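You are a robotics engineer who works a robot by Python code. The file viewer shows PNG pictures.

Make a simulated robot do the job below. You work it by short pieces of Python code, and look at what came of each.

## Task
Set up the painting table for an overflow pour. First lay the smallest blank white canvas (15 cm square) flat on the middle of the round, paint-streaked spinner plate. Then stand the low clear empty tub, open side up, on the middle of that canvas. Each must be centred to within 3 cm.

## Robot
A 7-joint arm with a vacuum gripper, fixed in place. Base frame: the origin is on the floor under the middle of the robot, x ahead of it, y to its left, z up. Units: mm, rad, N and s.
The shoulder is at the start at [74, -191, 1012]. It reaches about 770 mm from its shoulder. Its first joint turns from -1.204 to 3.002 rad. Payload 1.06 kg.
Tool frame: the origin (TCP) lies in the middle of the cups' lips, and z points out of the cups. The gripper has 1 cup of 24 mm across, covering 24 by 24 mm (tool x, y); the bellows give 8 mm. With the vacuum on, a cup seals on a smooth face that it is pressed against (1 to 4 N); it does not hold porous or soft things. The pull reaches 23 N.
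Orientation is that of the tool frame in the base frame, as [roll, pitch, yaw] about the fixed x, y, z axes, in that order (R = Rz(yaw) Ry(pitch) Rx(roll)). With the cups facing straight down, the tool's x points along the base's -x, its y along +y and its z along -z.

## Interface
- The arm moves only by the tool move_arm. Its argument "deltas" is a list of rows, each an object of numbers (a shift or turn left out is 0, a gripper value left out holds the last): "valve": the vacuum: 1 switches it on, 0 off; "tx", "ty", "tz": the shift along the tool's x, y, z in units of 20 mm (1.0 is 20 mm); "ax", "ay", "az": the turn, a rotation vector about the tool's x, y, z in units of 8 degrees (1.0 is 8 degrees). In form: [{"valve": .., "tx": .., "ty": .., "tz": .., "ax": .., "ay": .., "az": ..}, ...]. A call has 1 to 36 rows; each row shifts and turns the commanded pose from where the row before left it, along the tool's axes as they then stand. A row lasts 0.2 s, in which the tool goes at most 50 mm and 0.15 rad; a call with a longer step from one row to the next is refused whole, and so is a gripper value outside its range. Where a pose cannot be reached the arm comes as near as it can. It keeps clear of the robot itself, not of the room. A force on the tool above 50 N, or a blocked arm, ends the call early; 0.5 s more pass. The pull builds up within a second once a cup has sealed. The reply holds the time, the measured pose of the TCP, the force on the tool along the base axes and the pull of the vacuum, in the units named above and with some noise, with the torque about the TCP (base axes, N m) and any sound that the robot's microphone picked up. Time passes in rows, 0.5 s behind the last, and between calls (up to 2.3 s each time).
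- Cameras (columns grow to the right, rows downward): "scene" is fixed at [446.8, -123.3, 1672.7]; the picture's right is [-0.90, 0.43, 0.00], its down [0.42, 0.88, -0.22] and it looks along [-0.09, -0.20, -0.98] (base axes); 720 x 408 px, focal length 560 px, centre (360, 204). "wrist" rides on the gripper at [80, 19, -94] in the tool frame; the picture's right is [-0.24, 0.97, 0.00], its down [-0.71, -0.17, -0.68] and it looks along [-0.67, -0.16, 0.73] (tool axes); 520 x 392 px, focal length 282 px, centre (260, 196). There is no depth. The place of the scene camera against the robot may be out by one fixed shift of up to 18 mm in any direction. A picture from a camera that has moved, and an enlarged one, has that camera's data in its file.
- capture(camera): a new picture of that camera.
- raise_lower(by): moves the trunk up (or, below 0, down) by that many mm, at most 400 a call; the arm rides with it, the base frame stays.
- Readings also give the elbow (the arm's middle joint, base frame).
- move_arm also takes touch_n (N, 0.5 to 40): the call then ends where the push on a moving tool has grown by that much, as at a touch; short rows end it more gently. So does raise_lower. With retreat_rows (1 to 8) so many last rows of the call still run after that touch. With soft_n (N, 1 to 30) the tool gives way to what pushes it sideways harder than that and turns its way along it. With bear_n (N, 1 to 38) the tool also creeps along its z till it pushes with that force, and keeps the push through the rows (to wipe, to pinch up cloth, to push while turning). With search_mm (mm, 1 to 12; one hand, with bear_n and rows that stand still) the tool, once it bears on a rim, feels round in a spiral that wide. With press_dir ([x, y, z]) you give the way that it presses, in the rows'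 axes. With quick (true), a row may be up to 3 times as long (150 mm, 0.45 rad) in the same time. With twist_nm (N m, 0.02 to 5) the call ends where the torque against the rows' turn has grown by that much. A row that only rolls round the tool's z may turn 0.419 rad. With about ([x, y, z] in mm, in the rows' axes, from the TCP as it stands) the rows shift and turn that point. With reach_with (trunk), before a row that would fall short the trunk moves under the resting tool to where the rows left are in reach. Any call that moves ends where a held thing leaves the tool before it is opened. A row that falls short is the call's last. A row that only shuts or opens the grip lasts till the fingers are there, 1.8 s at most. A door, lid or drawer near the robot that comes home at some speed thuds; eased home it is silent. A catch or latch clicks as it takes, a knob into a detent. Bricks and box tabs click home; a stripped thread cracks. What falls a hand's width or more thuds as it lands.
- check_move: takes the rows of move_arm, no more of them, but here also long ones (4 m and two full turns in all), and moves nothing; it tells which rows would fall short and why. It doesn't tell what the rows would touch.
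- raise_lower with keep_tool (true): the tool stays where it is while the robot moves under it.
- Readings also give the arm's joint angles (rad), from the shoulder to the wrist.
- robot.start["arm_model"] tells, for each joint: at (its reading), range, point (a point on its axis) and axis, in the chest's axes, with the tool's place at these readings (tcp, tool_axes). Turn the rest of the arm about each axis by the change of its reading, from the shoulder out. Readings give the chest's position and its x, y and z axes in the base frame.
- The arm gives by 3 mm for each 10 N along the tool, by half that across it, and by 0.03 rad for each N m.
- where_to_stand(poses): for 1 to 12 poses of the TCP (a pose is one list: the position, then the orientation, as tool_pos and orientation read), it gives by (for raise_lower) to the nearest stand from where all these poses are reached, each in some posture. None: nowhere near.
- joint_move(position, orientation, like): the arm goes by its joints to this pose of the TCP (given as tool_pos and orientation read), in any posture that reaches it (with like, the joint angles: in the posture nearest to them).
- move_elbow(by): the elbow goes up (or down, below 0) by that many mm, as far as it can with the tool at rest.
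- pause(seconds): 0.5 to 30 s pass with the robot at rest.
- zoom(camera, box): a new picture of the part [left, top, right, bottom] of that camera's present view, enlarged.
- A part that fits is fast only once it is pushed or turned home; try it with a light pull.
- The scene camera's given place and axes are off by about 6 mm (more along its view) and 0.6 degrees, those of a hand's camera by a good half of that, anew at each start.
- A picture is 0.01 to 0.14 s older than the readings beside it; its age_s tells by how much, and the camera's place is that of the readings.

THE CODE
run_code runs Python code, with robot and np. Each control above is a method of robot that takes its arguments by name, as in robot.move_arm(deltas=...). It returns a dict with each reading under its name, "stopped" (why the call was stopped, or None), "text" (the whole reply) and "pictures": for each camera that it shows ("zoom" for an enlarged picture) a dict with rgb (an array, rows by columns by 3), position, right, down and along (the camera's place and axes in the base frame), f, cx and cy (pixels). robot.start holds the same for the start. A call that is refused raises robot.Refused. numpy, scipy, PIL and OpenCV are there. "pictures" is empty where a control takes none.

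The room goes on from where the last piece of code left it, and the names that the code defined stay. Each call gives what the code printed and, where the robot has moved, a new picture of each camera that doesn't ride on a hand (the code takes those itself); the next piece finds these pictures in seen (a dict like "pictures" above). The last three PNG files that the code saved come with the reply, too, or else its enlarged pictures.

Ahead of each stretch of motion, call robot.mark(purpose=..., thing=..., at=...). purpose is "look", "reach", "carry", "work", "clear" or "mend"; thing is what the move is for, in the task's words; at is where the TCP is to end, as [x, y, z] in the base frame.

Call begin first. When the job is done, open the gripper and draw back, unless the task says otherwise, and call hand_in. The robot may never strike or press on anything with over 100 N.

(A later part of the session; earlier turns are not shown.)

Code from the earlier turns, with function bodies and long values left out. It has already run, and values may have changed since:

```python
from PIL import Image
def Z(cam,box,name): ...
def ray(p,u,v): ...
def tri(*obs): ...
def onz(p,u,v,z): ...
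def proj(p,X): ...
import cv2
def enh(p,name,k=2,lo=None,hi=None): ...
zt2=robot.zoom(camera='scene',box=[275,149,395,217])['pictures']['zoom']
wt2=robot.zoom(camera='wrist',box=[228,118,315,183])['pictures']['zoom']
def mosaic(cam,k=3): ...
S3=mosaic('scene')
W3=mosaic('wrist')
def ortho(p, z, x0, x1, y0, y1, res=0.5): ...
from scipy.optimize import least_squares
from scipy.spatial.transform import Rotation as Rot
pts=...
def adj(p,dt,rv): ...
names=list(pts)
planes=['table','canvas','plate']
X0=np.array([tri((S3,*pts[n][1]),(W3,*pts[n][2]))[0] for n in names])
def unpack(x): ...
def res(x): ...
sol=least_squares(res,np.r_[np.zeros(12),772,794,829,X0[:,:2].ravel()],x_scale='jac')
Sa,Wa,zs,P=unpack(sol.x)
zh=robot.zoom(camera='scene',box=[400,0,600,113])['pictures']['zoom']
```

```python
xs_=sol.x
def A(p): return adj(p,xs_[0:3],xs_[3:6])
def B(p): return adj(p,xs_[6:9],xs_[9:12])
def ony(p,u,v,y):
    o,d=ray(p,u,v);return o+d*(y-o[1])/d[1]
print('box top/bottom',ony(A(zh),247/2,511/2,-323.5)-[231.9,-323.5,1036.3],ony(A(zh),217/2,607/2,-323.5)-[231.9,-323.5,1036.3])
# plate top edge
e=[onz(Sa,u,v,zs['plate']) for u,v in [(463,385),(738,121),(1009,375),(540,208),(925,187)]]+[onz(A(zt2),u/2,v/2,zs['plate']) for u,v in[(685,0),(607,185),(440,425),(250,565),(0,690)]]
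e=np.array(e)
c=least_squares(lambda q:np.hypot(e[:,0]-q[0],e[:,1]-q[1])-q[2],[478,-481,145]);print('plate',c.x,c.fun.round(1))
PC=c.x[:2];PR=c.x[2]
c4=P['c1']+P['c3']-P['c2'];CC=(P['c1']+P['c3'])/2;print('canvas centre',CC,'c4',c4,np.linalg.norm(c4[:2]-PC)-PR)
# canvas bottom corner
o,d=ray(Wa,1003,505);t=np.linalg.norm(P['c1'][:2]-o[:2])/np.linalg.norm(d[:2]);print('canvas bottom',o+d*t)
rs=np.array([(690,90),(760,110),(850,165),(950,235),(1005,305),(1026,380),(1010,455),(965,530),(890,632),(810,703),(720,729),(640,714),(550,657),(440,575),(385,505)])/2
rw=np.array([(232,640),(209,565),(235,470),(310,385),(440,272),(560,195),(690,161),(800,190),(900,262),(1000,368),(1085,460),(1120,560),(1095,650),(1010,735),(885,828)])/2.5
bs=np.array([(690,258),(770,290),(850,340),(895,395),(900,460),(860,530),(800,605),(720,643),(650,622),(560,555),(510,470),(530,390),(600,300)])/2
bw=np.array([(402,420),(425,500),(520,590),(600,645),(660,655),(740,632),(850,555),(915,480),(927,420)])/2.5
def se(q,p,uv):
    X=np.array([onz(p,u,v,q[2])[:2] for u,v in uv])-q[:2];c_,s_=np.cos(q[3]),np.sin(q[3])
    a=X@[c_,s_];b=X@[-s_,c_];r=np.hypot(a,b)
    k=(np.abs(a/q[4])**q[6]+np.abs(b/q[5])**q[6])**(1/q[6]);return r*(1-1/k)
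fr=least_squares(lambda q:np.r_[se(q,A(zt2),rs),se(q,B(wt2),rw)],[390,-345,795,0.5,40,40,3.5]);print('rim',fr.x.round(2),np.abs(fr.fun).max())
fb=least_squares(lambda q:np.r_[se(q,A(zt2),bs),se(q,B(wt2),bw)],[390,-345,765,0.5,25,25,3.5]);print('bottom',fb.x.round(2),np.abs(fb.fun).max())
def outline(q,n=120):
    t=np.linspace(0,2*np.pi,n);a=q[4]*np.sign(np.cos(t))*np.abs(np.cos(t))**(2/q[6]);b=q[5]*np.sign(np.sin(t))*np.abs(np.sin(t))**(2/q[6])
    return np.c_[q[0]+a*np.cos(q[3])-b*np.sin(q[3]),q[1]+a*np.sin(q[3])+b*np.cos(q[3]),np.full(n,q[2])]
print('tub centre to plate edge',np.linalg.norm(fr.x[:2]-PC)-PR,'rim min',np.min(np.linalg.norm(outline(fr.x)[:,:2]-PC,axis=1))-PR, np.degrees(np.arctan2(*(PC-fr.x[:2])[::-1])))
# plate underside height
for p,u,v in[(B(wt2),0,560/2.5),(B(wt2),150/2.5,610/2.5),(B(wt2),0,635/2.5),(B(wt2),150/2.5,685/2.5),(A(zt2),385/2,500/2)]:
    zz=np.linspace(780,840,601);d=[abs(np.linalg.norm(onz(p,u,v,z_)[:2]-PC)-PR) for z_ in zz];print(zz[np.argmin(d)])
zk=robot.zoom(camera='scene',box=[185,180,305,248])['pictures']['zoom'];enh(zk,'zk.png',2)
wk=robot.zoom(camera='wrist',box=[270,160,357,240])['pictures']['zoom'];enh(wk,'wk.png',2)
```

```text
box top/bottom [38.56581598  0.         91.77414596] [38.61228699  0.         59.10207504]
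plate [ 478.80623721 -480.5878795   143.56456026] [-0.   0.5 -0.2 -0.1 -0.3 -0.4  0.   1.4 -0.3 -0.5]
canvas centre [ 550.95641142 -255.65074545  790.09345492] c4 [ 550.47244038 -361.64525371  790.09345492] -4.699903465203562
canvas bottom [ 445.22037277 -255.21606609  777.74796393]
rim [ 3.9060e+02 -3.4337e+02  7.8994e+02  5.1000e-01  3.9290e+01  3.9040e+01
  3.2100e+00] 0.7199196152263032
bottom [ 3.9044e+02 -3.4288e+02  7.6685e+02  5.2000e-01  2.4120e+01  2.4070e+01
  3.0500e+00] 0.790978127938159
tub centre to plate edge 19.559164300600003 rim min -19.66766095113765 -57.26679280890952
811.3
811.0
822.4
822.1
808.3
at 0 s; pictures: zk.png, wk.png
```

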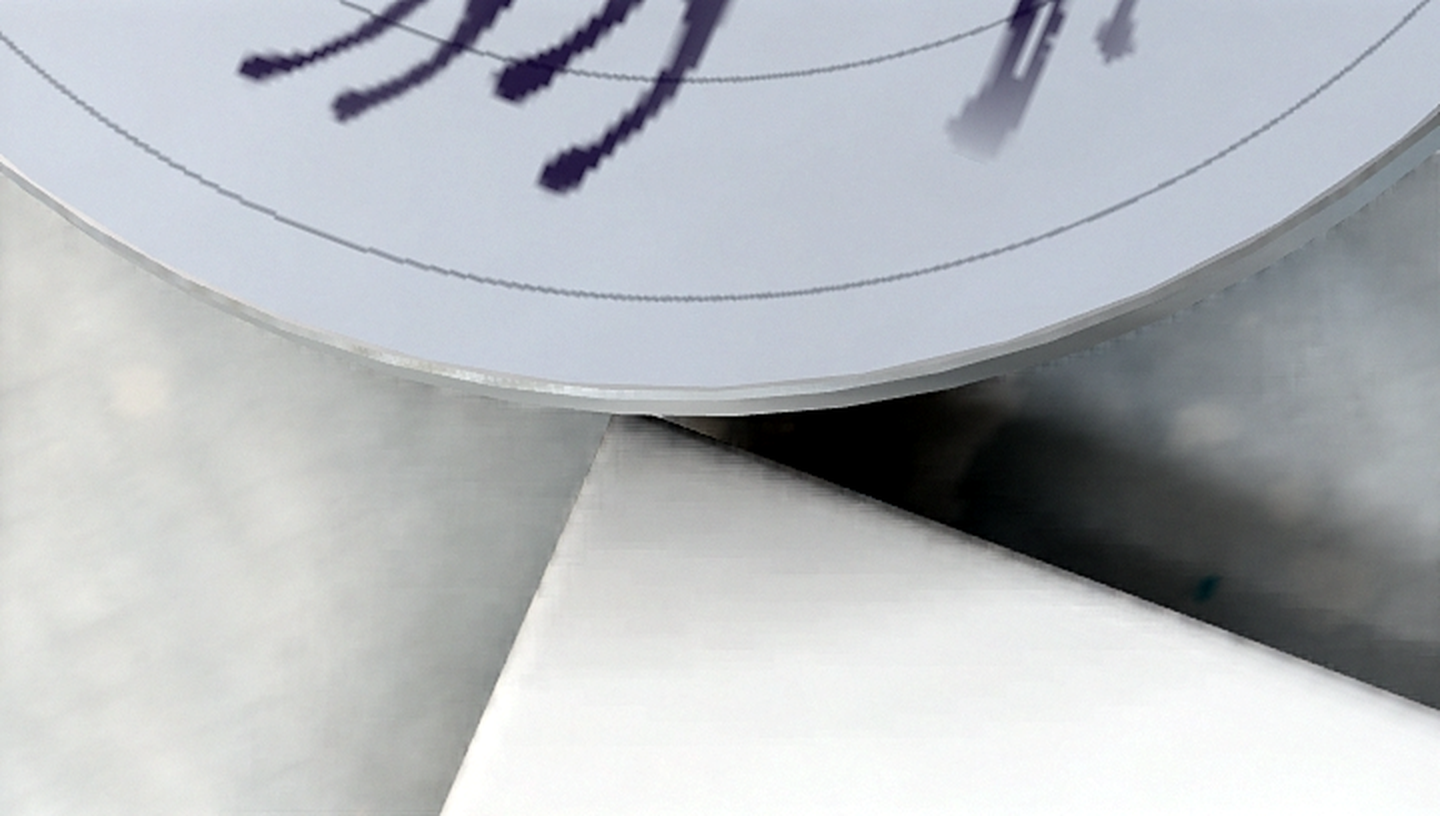

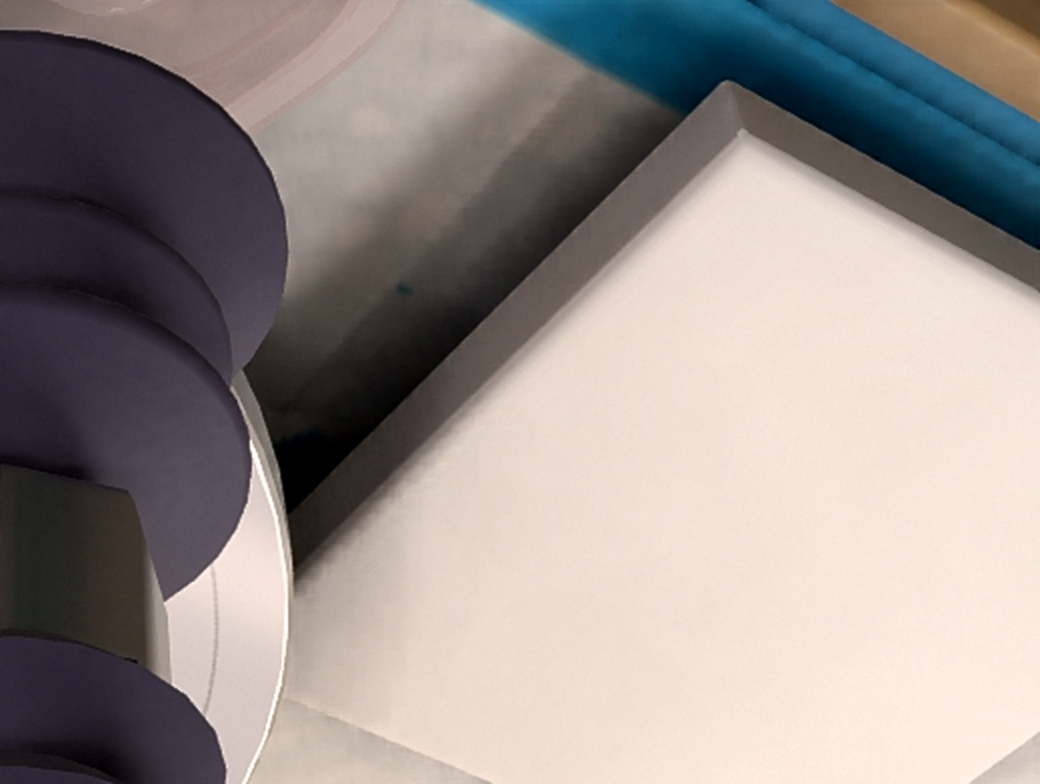

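```python
R0=np.diag([-1.,1,-1])
def Ryaw(deg): return Rot.from_euler('z',deg,degrees=True).as_matrix()@R0
def pose(r): return np.array(r['tool_pos'],float),Rot.from_euler('xyz',r['orientation']).as_matrix()
def rows_for(p,R,poses,valve=None):
    out=[]
    for q,Q in poses:
        t=R.T@(np.array(q)-p)/20;a=Rot.from_matrix(R.T@Q).as_rotvec(degrees=True)/8
        d=dict(zip(['tx','ty','tz','ax','ay','az'],map(float,np.r_[t,a])))
        if valve is not None:d['valve']=valve
        out.append(d);p,R=np.array(q),Q
    return out
from scipy.special import comb
def prof(n,ramp=2):
    w=np.array([min(1,(i+1)/(ramp+1),(n-i)/(ramp+1)) for i in range(n)]);return np.cumsum(w)/w.sum()
def bez(ctrl,Ra,Rb,n,ramp=2):
    ctrl=np.array(ctrl,float);m=len(ctrl)-1;t=np.linspace(0,1,600)
    Bz=sum(comb(m,i)*(t**i*(1-t)**(m-i))[:,None]*ctrl[i] for i in range(m+1))
    L=np.r_[0,np.cumsum(np.linalg.norm(np.diff(Bz,axis=0),axis=1))];rv=Rot.from_matrix(Ra.T@Rb).as_rotvec()
    return [(np.array([np.interp(s*L[-1],L,Bz[:,k]) for k in range(3)]),Ra@Rot.from_rotvec(rv*s).as_matrix()) for s in prof(n,ramp)]
def eul(R): return Rot.from_matrix(R).as_euler('xyz').tolist()
r=robot.capture(camera='wrist');p,R=pose(robot.start)
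path=bez([p,[350,-298,1025],[551,-255.7,950],[551,-255.7,816]],R,Ryaw(-100),15)
rows1=rows_for(p,R,path,0)
print(robot.check_move(deltas=rows1)['text'])
rest=[([551,-256,785],Ryaw(-100)),([555,-235,880],Ryaw(-100)),([479,-481,880],Ryaw(-100)),([479,-481,845],Ryaw(-100)),([386,-336,880],Ryaw(-143)),([386,-336,758],Ryaw(-143)),([365,-305,770],Ryaw(-143)),([365,-305,880],Ryaw(-143)),([479,-481,850],Ryaw(-143))]
print(robot.check_move(deltas=rows_for(p,R,path+rest,0))['text'])
```

```text
every row is in reach
every row is in reach
at 0 s; pictures: scene
```

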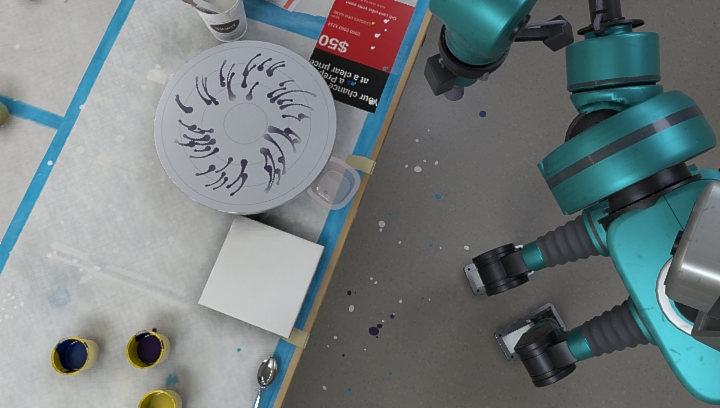

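```python
robot.mark(purpose='reach',thing='smallest blank white canvas',at=[551,-256,790])
r=robot.move_arm(deltas=rows1);print(r['text'])
V3=mosaic('wrist');Image.fromarray(V3['rgb']).save('V3.png');rV=r
print({k:v for k,v in V3.items() if k!='rgb'})
```

```text
time_s: 3.4
tool_pos: [550.2, -255.5, 816.3]
orientation: [-3.138, 0.002, 1.393]
wrist_force: [-0.2, -0.1, 0.2]
wrist_torque: [0.01, -0.02, 0.01]
pull: 0.1
joint angles: [-0.592, 2.466, 0.728, 1.213, -1.035, 1.187, -1.1]
elbow: [311.3, -365.0, 1092.5]
joints allow a turn about the tool's z of: [4.189, -1.92]
trunk travel left (down, up): [-305.0, 187.0]
chest position: [58.8, -0.1, 1022.8]
chest axes: [[0.8423, -0.0001, -0.5389], [0.0, 1.0, -0.0001], [0.5389, 0.0001, 0.8423]]
{'position': array([ 584. , -179.1,  909.2]), 'right': array([ 0.915 , -0.4035, -0.003 ]), 'down': array([-0.2918, -0.6667,  0.6859]), 'along': array([-0.2786, -0.6266, -0.7278]), 'f': 845.4000000000001, 'cx': 780.0, 'cy': 588.0, 'age_s': 0.019}
at 3 s; pictures: scene, V3.png
```

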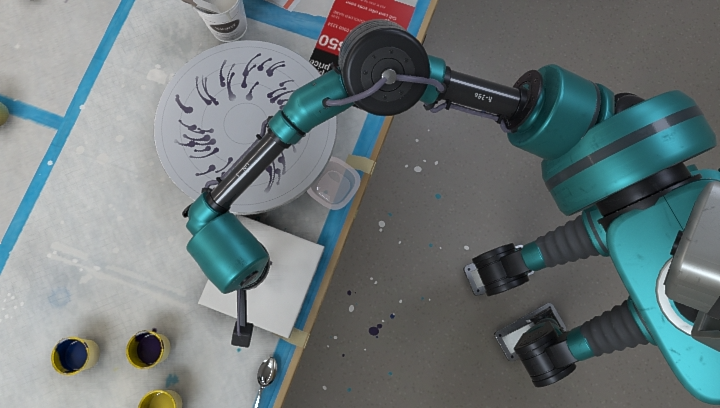

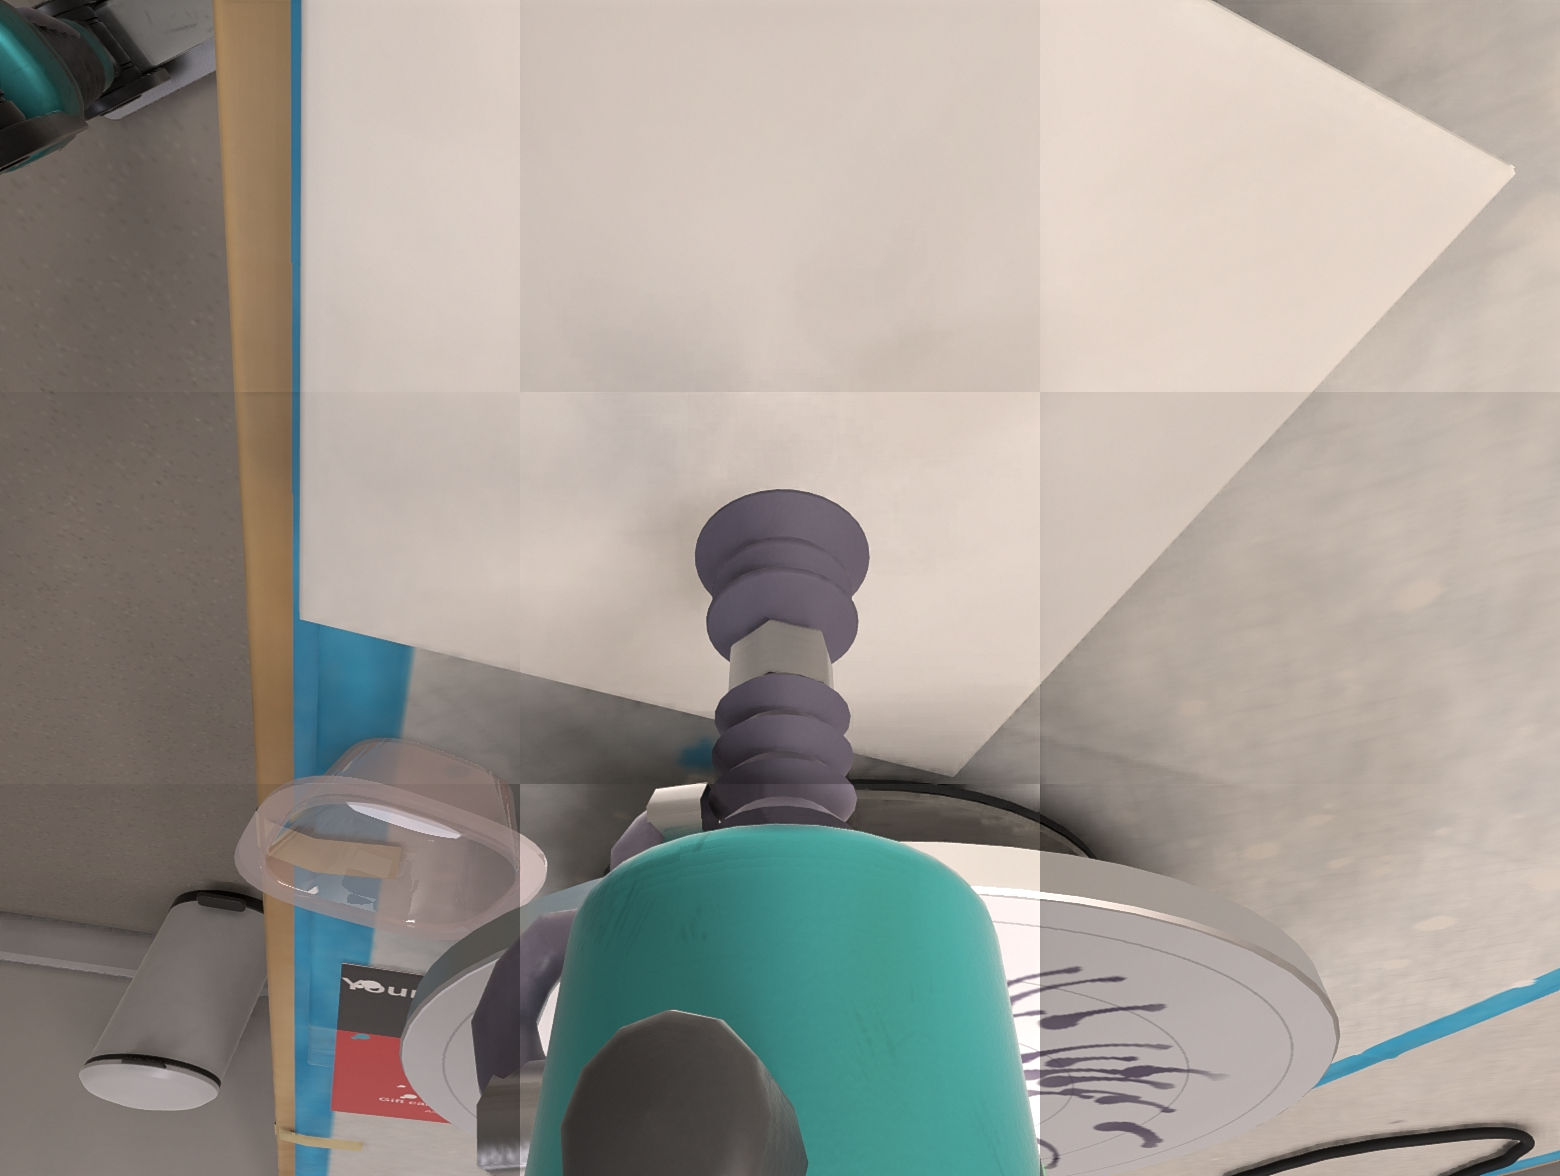

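```python
obs={'S':{n:pts[n][1] for n in pts},'W':{n:pts[n][2] for n in pts},
 'V':{'c1':(300,619),'c3':(1516,172),'c4':(954,777),'p6':(342,964),'p4':(361,1036)}}
plane={n:pts[n][0] for n in pts};plane['c4']='canvas'
views={'W':(W3,robot.start),'V':(V3,rV)}
Pin=dict(P);Pin['c4']=c4
def wadj(p,r,x,e=np.zeros(6)):
    tp,R=pose(r);q=adj(p,R@x[6:9],R@x[9:12]);return adj(q,e[:3]+np.cross(e[3:],q['position']-tp),e[3:])
def BA(extra=lambda zs,P:[]):
    nm=list(plane);vs=list(views);k0=15+6*len(vs)
    def un(x):
        zs=dict(zip(planes,x[12:15]));zs['floor']=0.5;zs['paper']=zs['table']+1
        cams={'S':adj(S3,x[0:3],x[3:6])}
        for i,v in enumerate(vs):cams[v]=wadj(*views[v],x,x[15+6*i:21+6*i])
        return cams,zs,{n:np.r_[x[k0+2*i:k0+2+2*i],zs[plane[n]]] for i,n in enumerate(nm)}
    def rs_(x):
        cams,zs,P=un(x);r=[x[0:3]/10,x[3:6]/0.008,x[6:9]/2.5,x[9:12]/0.005]
        for i in range(len(vs)):r+=[x[15+6*i:18+6*i]/0.5,x[18+6*i:21+6*i]/0.002]
        for v in obs:
            for n in obs[v]:r+=[(proj(cams[v],P[n])-obs[v][n])/(1.0 if v in'SW' else 2)]
        r+=[[(np.linalg.norm(P[a]-P[b])-150)/1 for a,b in[('c1','c2'),('c2','c3')]],(P['c1']+P['c3']-P['c2']-P['c4'])/0.3]
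        r+=[(proj(cams['S'],[231.9,-323.5,1036.3])-[1359,277])/3]
        r+=[(proj(cams['W'],[231.9,-323.5,1036.3])-[782.5,561])/4]
        return np.concatenate(r+extra(zs,P))
    s=least_squares(rs_,np.r_[np.zeros(12),763,790,824,np.zeros(6*len(vs)),np.array([Pin[n][:2] for n in nm]).ravel()],x_scale='jac')
    print(s.x[:15].round(4),s.cost,np.abs(s.fun).max());return s,*un(s.x)
np.set_printoptions(suppress=True)
sol2,cams,zs,P=BA();print({n:P[n].round(1).tolist() for n in['c1','c2','c3','c4','s5','t3']},(P['c1']+P['c3'])/2)
vt=robot.zoom(camera='wrist',box=[65,232,200,334])['pictures']['zoom'];enh(vt,'vt.png',2.5)
```

```text
[  4.86     1.9503  -8.6791   0.0069   0.0051   0.014   -1.229   -0.2355
   1.5369  -0.0008   0.0011  -0.0033 760.2875 787.8742 821.0667] 18.091818768341458 2.260589105525014
{'c1': [445.5, -253.1, 787.9], 'c2': [551.6, -146.9, 787.9], 'c3': [658.0, -253.2, 787.9], 'c4': [551.8, -359.4, 787.9], 's5': [480.4, -480.0, 821.1], 't3': [407.1, -339.6, 760.3]} [ 551.73105305 -253.13523609  787.87419653]
at 3 s; pictures: vt.png
```

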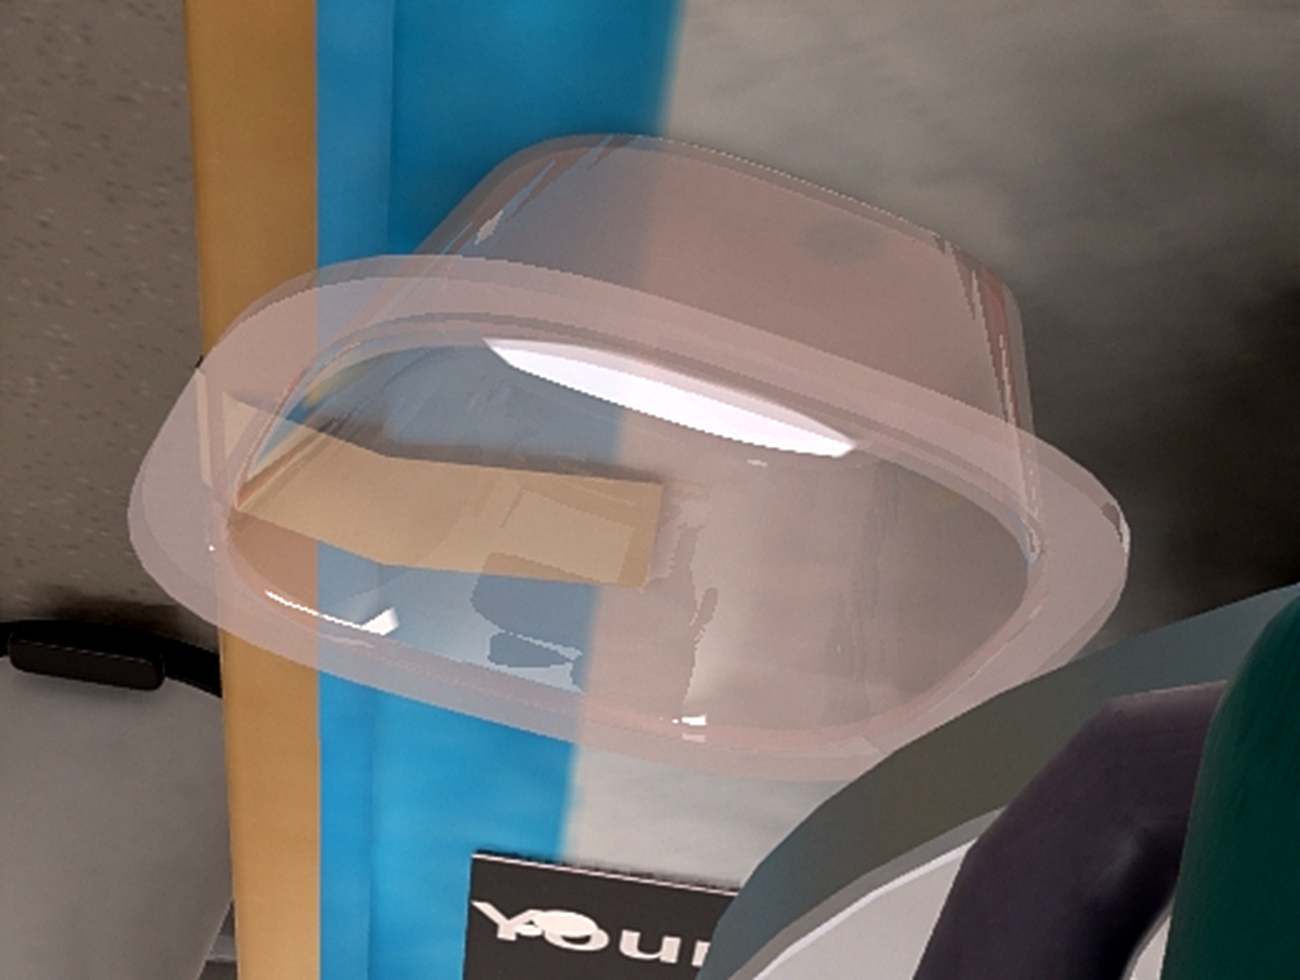

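```python
p,R=pose(r)
Q=Ryaw(-100)
path=[([551.7,-253.3,z_],Q) for z_ in (800,795,790,787,784.5,782,780)]
r=robot.move_arm(deltas=rows_for(p,R,path,1),touch_n=3);print(r['text'])
```

```text
time_s: 5.3
tool_pos: [553.1, -254.6, 790.0]
orientation: [3.138, 0.002, 1.4]
wrist_force: [0.1, -0.3, 0.8]
wrist_torque: [0.05, 0.0, -0.02]
pull: 22.8
joint angles: [-0.644, 2.48, 0.717, 1.203, -1.04, 1.126, -1.103]
elbow: [313.1, -360.9, 1078.9]
joints allow a turn about the tool's z of: [4.189, -1.92]
trunk travel left (down, up): [-305.0, 187.0]
chest position: [58.6, -0.2, 1022.8]
chest axes: [[0.8424, 0.0, -0.5388], [0.0, 1.0, 0.0], [0.5388, 0.0, 0.8424]]
stopped in row 5: the force on the tool changed by as much as was asked; the commanded pose now lies on the row's line, as far along as the tool got
at 5 s; pictures: scene
```

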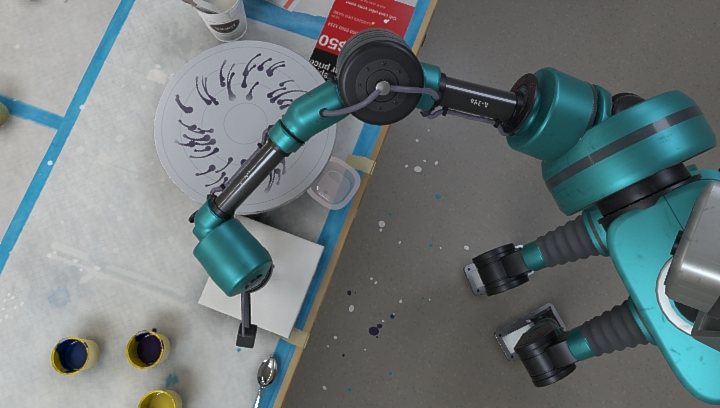

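```python
p,R=pose(r);Rg=R
off=p[:2]-np.array([551.7,-253.1]);tgt=np.array([480.4,-479.8])+off
robot.mark(purpose='carry',thing='smallest blank white canvas',at=[float(tgt[0]),float(tgt[1]),851])
path=[(np.array(q,float),R) for q in [(553.6,-252,795),(555.5,-242,800),(557,-234,811),(557,-231,834),(555,-235,860),(549,-253,880)]]
path+=[(np.array(q,float),R) for q in [(540,-283,890),(529,-321,894),(517,-361,894),(505,-401,892),(494,-438,888),(486,-465,882),(tgt[0]+0.8,tgt[1]+3,874),(tgt[0],tgt[1],866)]]
r=robot.move_arm(deltas=rows_for(p,R,path,1));print(r['text'])
U3=mosaic('wrist');Image.fromarray(U3['rgb']).save('U3.png');rU=r
zq=robot.zoom(camera='scene',box=[130,20,400,240])['pictures']['zoom'];enh(zq,'zq.png',2,0,255)
```

```text
time_s: 8.5
tool_pos: [482.6, -482.1, 865.0]
orientation: [3.136, 0.0, 1.403]
wrist_force: [0.1, -0.3, -0.2]
wrist_torque: [0.05, 0.02, 0.04]
pull: 23.1
joint angles: [-0.346, 2.018, 0.621, 1.077, -1.169, 1.403, -1.613]
elbow: [202.2, -454.8, 1082.2]
joints allow a turn about the tool's z of: [4.712, -1.396]
trunk travel left (down, up): [-305.0, 187.0]
chest position: [58.6, -0.3, 1023.1]
chest axes: [[0.8425, 0.0, -0.5386], [0.0, 1.0, 0.0001], [0.5386, -0.0001, 0.8425]]
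at 9 s; pictures: scene, U3.png, zq.png
```

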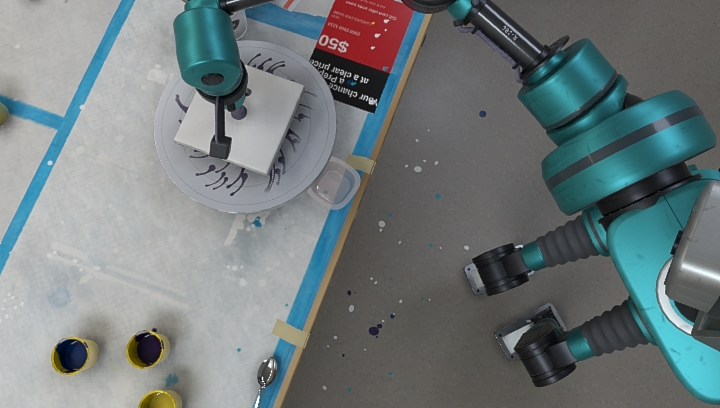

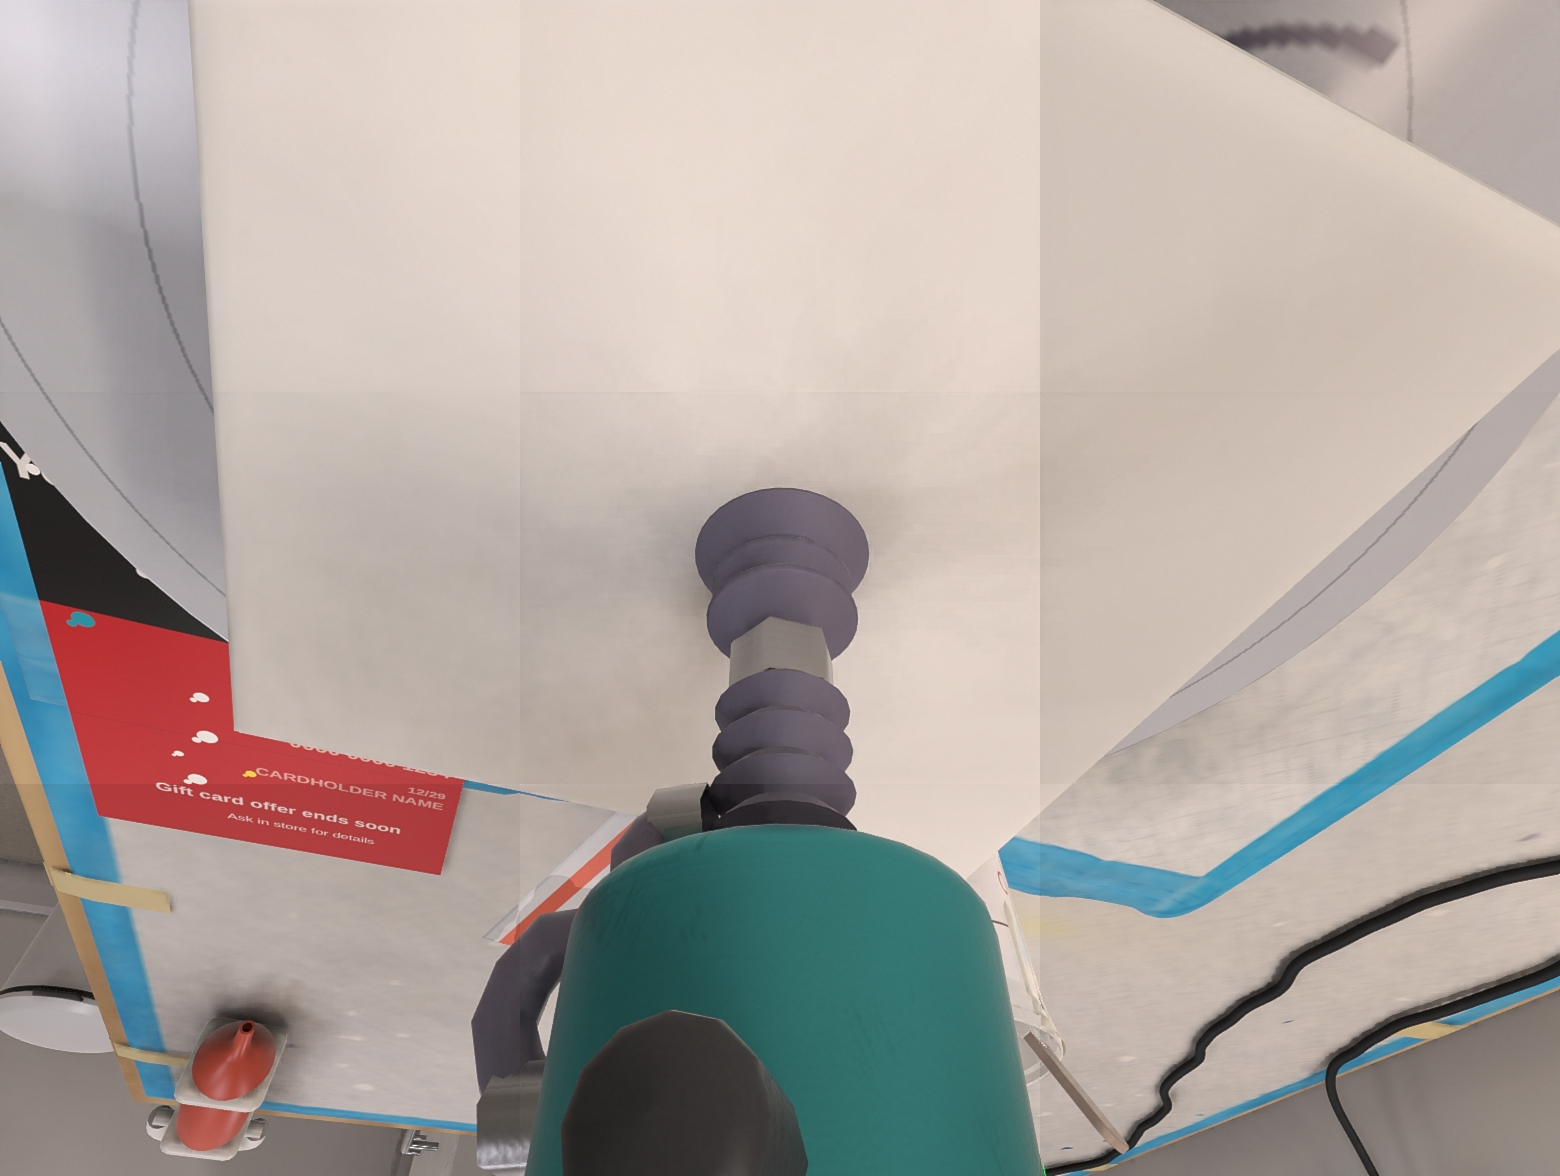

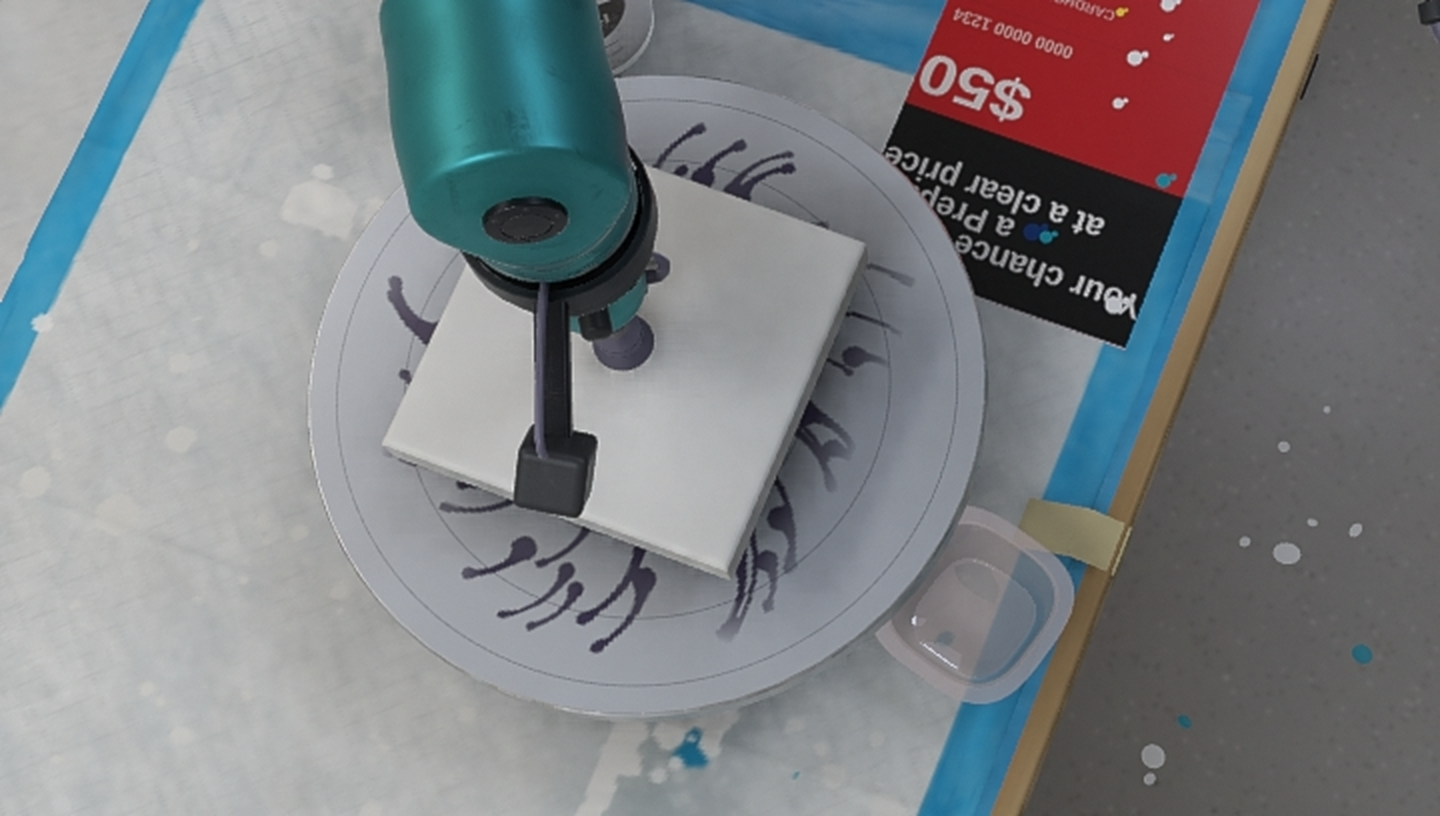

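```python
obs['U']={'p4':(83,619),'p3':(201,697),'p2':(207,737),'p1':(197,779),'p5':(250,773.5)};views['U']=(U3,rU)
sol2,cams,zs,P=BA(lambda zs,P:[[(zs['canvas']-790)/1.0]]);xs_=sol2.x
print({n:P[n].round(1).tolist() for n in['c1','c2','c3','c4','s5','t3']})
k=[onz(A(zq),u/2,v/2,864.5) for u,v in[(866,243),(727,568),(382,442)]];cc=(k[0]+k[2])/2;print(np.round(k,1),cc,'cup',onz(A(zq),624/2,342/2,864.5))
d=P['s5'][:2]-cc[:2];print(d)
assert np.linalg.norm(d)<8
p,R=pose(r)
path=[([p[0]+d[0],p[1]+d[1],z_],R) for z_ in (859,855,852,849.5,847,844.5,842)]
r=robot.move_arm(deltas=rows_for(p,R,path,1),touch_n=3);print(r['text'])
```

```text
[  3.6015   3.5229  -7.9976   0.0052   0.0043   0.017   -0.9146  -0.3887
   0.5561   0.0014   0.0008  -0.0056 761.0168 788.8698 822.1982] 21.424310149158405 2.438512490300809
{'c1': [445.4, -253.1, 788.9], 'c2': [551.1, -146.6, 788.9], 'c3': [657.8, -252.5, 788.9], 'c4': [552.1, -359.0, 788.9], 's5': [481.0, -479.9, 822.2], 't3': [407.3, -339.7, 761.0]}
[[ 374.9 -481.7  864.5]
 [ 480.  -376.5  864.5]
 [ 586.8 -482.4  864.5]] [ 480.81490221 -482.0359514   864.5       ] cup [ 481.96445912 -482.24139684  864.5       ]
[0.15435054 2.15149999]
time_s: 10.3
tool_pos: [481.1, -479.5, 850.0]
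orientation: [3.136, 0.0, 1.403]
wrist_force: [0.1, -0.2, -0.4]
wrist_torque: [0.0, 0.03, -0.02]
pull: 22.8
joint angles: [-0.375, 2.014, 0.613, 1.094, -1.164, 1.363, -1.6]
elbow: [200.5, -458.7, 1079.7]
joints allow a turn about the tool's z of: [4.712, -1.396]
trunk travel left (down, up): [-306.0, 187.0]
chest position: [58.6, -0.2, 1023.1]
chest axes: [[0.8426, 0.0, -0.5385], [0.0, 1.0, 0.0], [0.5385, 0.0, 0.8426]]
stopped in row 6: the force on the tool changed by as much as was asked; the commanded pose now lies on the row's line, as far along as the tool got
at 10 s; pictures: scene
```

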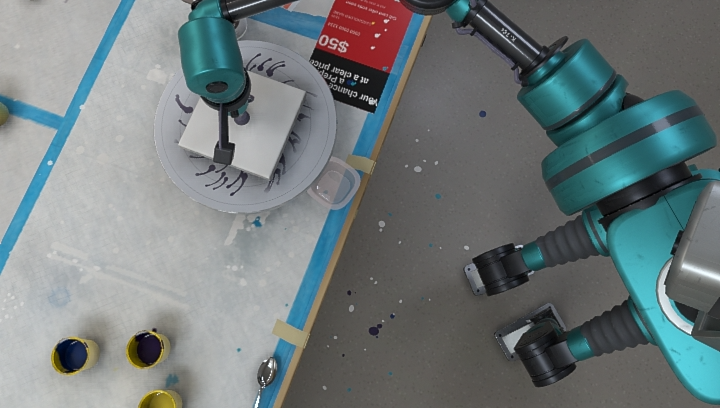

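```python
vs=list(views)
def Bv(p,v): i=vs.index(v);return wadj(p,views[v][1],sol2.x,sol2.x[15+6*i:21+6*i])
rv_=np.array([(128,515),(150,578),(220,632),(320,678),(450,718),(600,754),(750,778),(1085,640),(1129,560)])/2.5
fr=least_squares(lambda q:np.r_[se(q,A(zt2),rs),se(q,Bv(wt2,'W'),rw),se(q,Bv(vt,'V'),rv_)],[390,-345,790,0.5,40,40,3.5]);print('rim',fr.x.round(2),np.abs(fr.fun).max())
fb=least_squares(lambda q:np.r_[se(q,A(zt2),bs),se(q,Bv(wt2,'W'),bw)],[390,-345,765,0.5,25,25,3.5]);print('bottom',fb.x.round(2),np.abs(fb.fun).max())
e=np.array([onz(cams['S'],u,v,zs['plate']) for u,v in [(463,385),(738,121),(1009,375),(540,208),(925,187)]]+[onz(A(zt2),u/2,v/2,zs['plate']-1.5) for u,v in[(692,0),(614,188),(445,431),(0,697)]])
c=least_squares(lambda q:np.hypot(e[:,0]-q[0],e[:,1]-q[1])-q[2],[478,-481,145]);print('plate',c.x,c.fun.round(1));PC=c.x[:2];PR=c.x[2]
TC=(fr.x[:2]+fb.x[:2])/2;u_=(TC-PC)/np.linalg.norm(TC-PC);print(TC,u_,np.linalg.norm(TC-PC)-PR)
# hand body radius & height from the wrist view
tp,R_=pose(robot.start);cw=cams['W']
for u,v in[(555,1000),(1008,1000),(527,1170),(1043,1170)]:
    o,d=ray(cw,u,v);o=R_.T@(o-tp);d=R_.T@d;print('R',abs(o[0]*d[1]-o[1]*d[0])/np.hypot(d[0],d[1]))
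for (u,v),rad in[((782,824),20.5),((782,824),19),((782,489),12)]:
    o,d=ray(cw,u,v);o=R_.T@(o-tp);d=R_.T@d;t=(np.hypot(*o[:2])-rad)/np.hypot(*d[:2]);print('z',(o+t*d).round(1))
im=ortho(A(zt2),fb.x[2],335,450,-400,-285,0.125).copy()
def px(X):return (int((-285-X[1])/0.125),int((450-X[0])/0.125))
G=TC+u_*7.5
cv2.circle(im,px(G),96,(255,0,0),1);cv2.circle(im,px(G),164,(0,255,0),1);cv2.circle(im,px(PC),int(PR*8),(255,255,0),1)
Image.fromarray(im).save('plan.png');print(G)
```

```text
rim [ 391.34 -342.24  788.87    0.53   39.58   39.23    3.16] 0.9669158808317119
bottom [ 391.5  -341.91  764.84    0.53   24.2    24.16    3.05] 0.7844658228391084
plate [ 481.41996464 -478.80748342  144.470606  ] [-0.3  0.7 -0.7  0.  -0.5 -0.2  0.2  1.5 -0.7]
[ 391.41805314 -342.07310146] [-0.54980869  0.83529061] 19.22617248536477
R 20.301354877833514
R 20.19408058648924
R 20.01458055287536
R 20.415381832235937
z [ 20.    4.6 -56.8]
z [ 18.5   4.3 -55.9]
z [11.7  2.8 -0.1]
[ 387.29448796 -335.80842188]
at 10 s; pictures: plan.png
```

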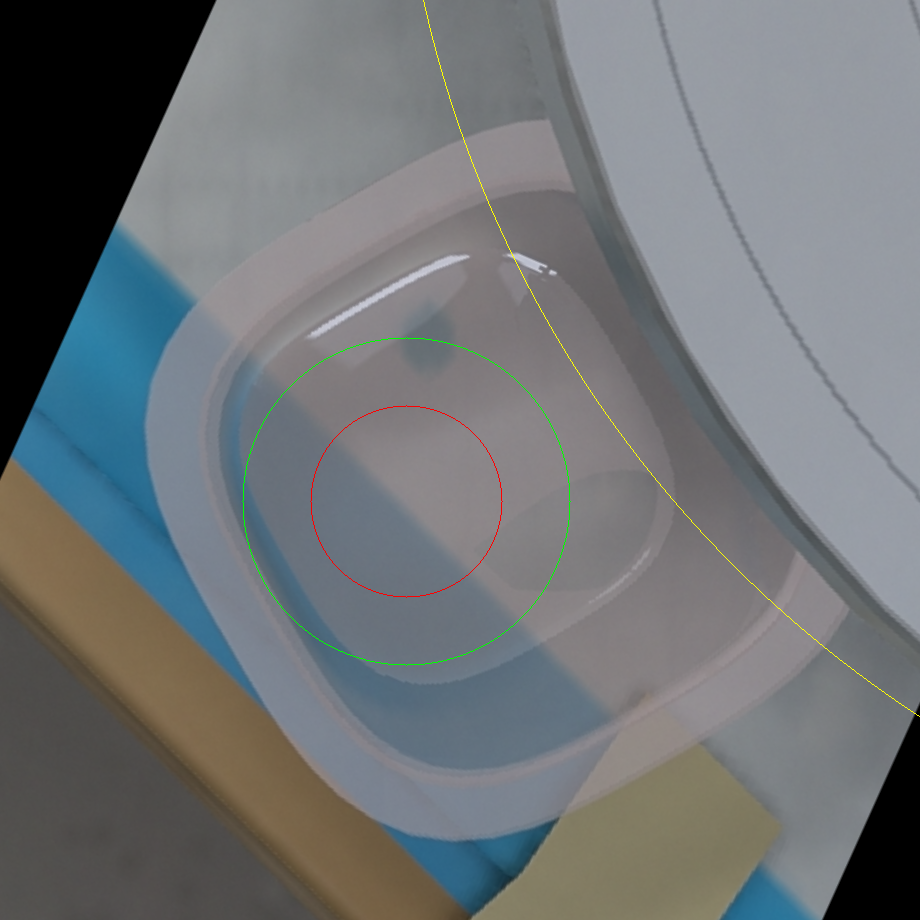

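```python
robot.mark(purpose='clear',thing='smallest blank white canvas',at=[481,-480,850])
r=robot.move_arm(deltas=[{'valve':0}]);print(r['pull'],r['tool_pos'],r['wrist_force'])
assert r['pull']<2
G=TC+u_*7
p,R=pose(r)
path=bez([p,[p[0],p[1],925],[380,-324,930],[G[0],G[1],796]],R,Ryaw(-143),11)
rows=rows_for(p,R,path,0);ck=robot.check_move(deltas=rows)['text'];print(ck);assert 'every row' in ck
robot.mark(purpose='reach',thing='low clear empty tub',at=[float(G[0]),float(G[1]),763])
r=robot.move_arm(deltas=rows);print(r['text'])
T3=mosaic('wrist');Image.fromarray(T3['rgb']).save('T3.png');rT=r
zq=robot.zoom(camera='scene',box=[130,20,400,240])['pictures']['zoom'];enh(zq,'zq.png',2,0,255)
```

```text
0.2 [481.1, -479.5, 849.9] [0.3, 0.5, 0.1]
every row is in reach
time_s: 13.4
tool_pos: [387.4, -335.4, 796.8]
orientation: [-3.137, 0.0, 0.641]
wrist_force: [0.1, 0.4, -0.1]
wrist_torque: [-0.01, 0.02, 0.02]
pull: 0.1
joint angles: [-0.188, 1.878, 0.476, 1.854, -1.428, 1.222, -0.204]
elbow: [163.0, -471.9, 1072.8]
joints allow a turn about the tool's z of: [3.665, -2.793]
trunk travel left (down, up): [-306.0, 187.0]
chest position: [57.8, -0.3, 1023.6]
chest axes: [[0.843, 0.0, -0.5379], [0.0, 1.0, 0.0001], [0.5379, -0.0001, 0.843]]
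at 13 s; pictures: scene, T3.png, zq.png
```

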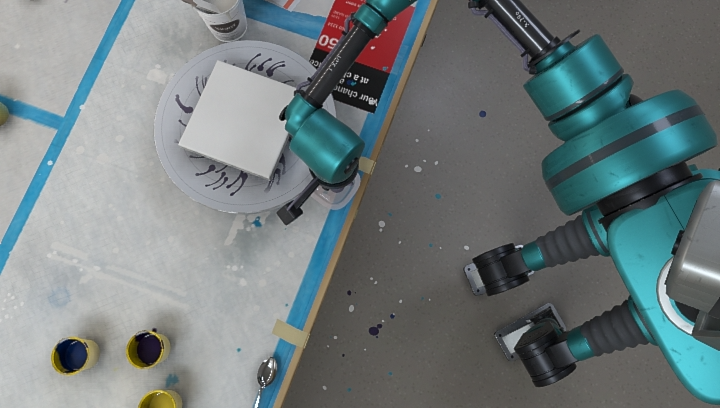

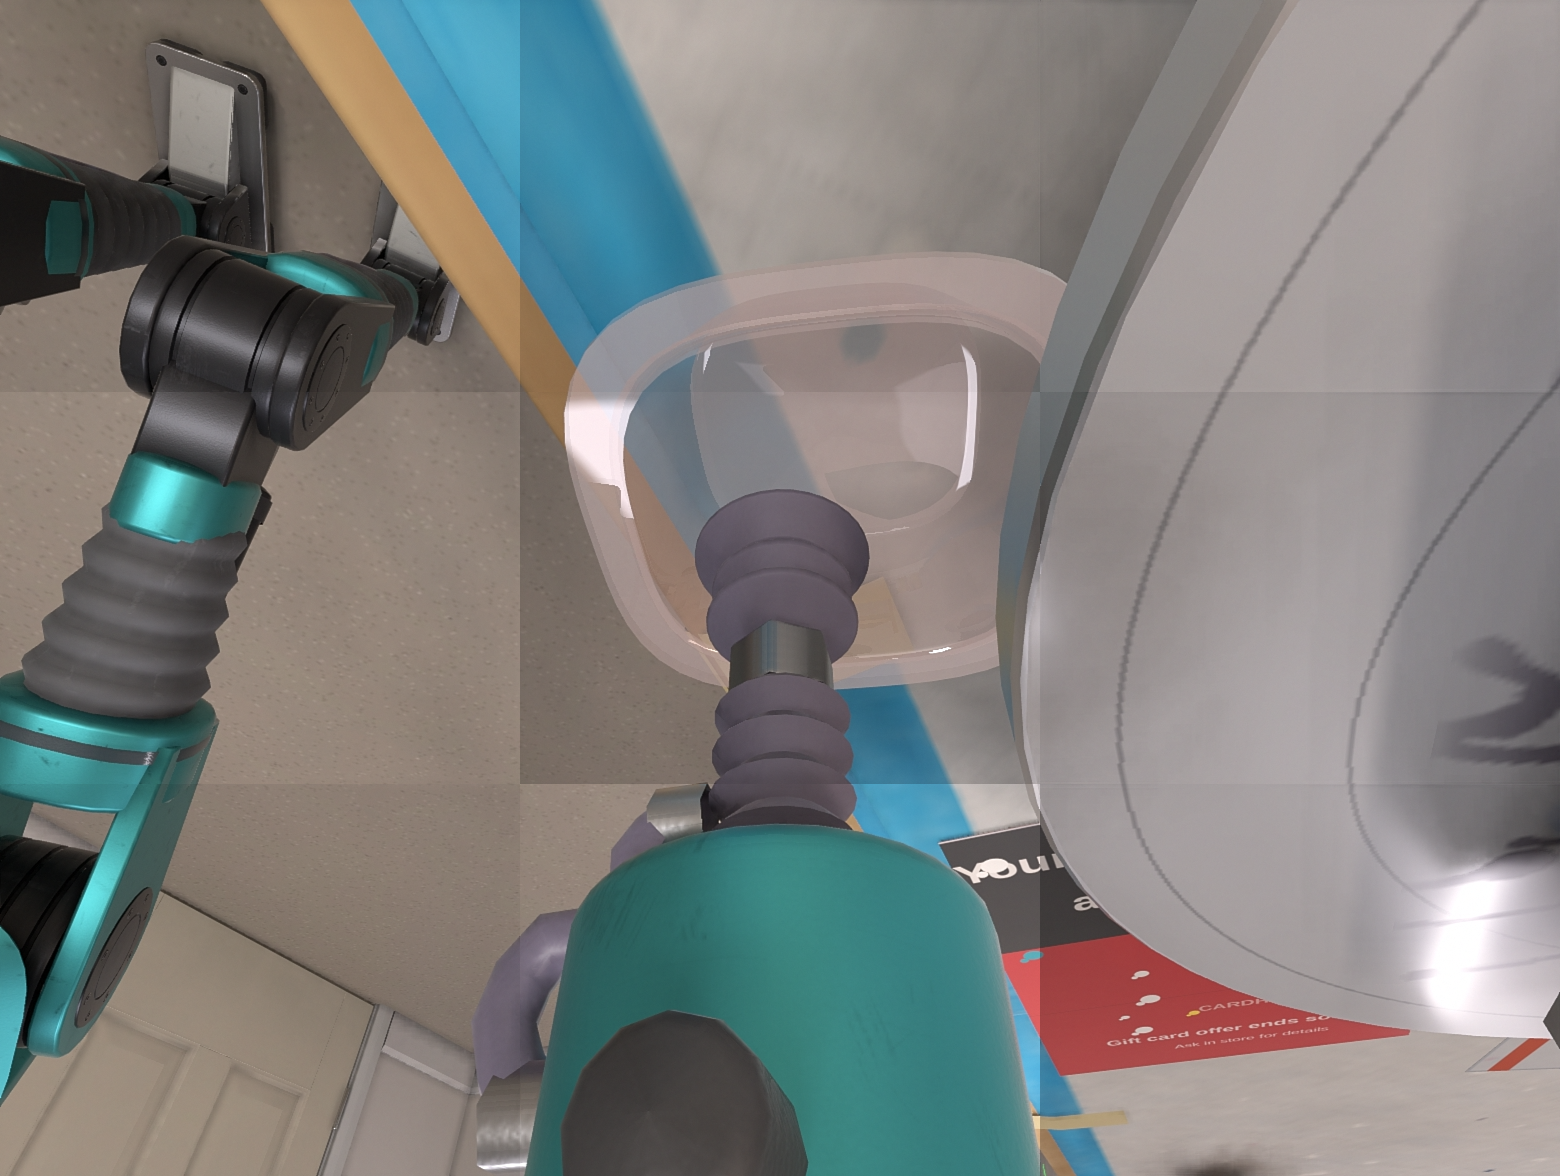

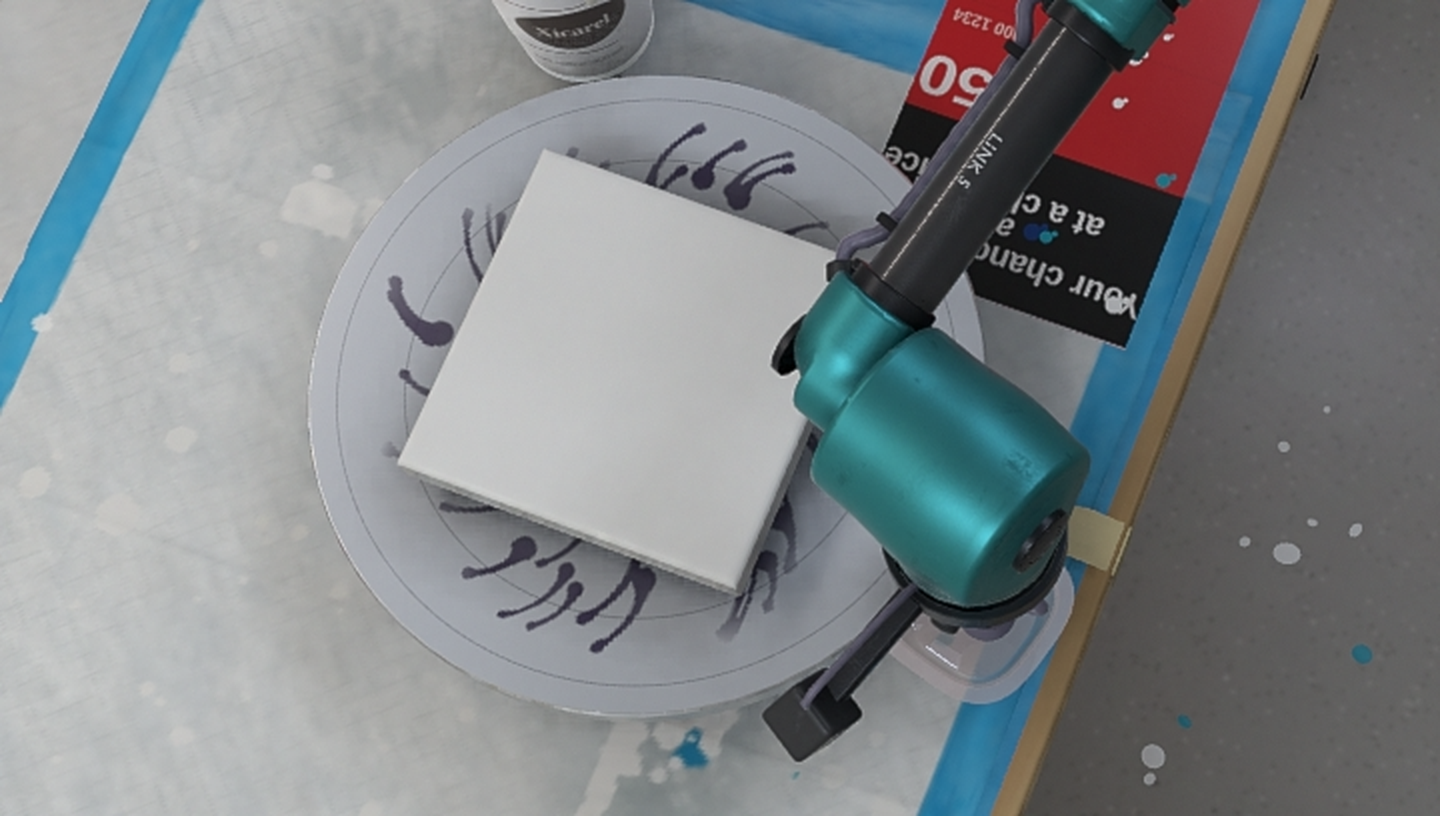

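```python
k=[onz(A(zq),u/2,v/2,849.5) for u,v in[(544,149),(736,587),(397,461)]];CN=(k[0]+k[1])/2;print('canvas',CN,'plate',PC,P['s5'])
Ta=wadj(T3,rT,sol2.x);im=T3['rgb'].copy()
def circ(c,r_,z):t=np.linspace(0,2*np.pi,400);return np.c_[c[0]+r_*np.cos(t),c[1]+r_*np.sin(t),np.full(400,z)]
def draw(im,cam,X,col):
    X=X[(X-cam['position'])@cam['along']>10]
    for q in proj(cam,X):cv2.circle(im,(int(q[0]),int(q[1])),1,col,-1)
draw(im,Ta,outline(fr.x,400),(0,0,255));draw(im,Ta,outline(fb.x,400),(0,255,0));draw(im,Ta,circ(PC,PR,820.7),(255,255,0));draw(im,Ta,circ(G,12,763),(255,0,0))
Image.fromarray(im[150:900,450:1300]).save('chk.png')
ed=np.array([onz(Ta,u,v,820.7) for u,v in[(1090,340),(1040,500),(1027,600),(1021,700),(1025,760)]]);print(np.linalg.norm(ed[:,:2]-G,axis=1),np.linalg.norm(ed[:,:2]-PC,axis=1))
```

```text
canvas [ 480.76278898 -478.16176639  849.5       ] plate [ 481.41996464 -478.80748342] [ 480.96925275 -479.88445141  822.19824607]
[54.3528983  39.47453819 31.29234481 29.48703282 35.47577937] [143.47689878 142.96733077 142.0602531  142.03898549 142.44210483]
at 13 s; pictures: chk.png
```

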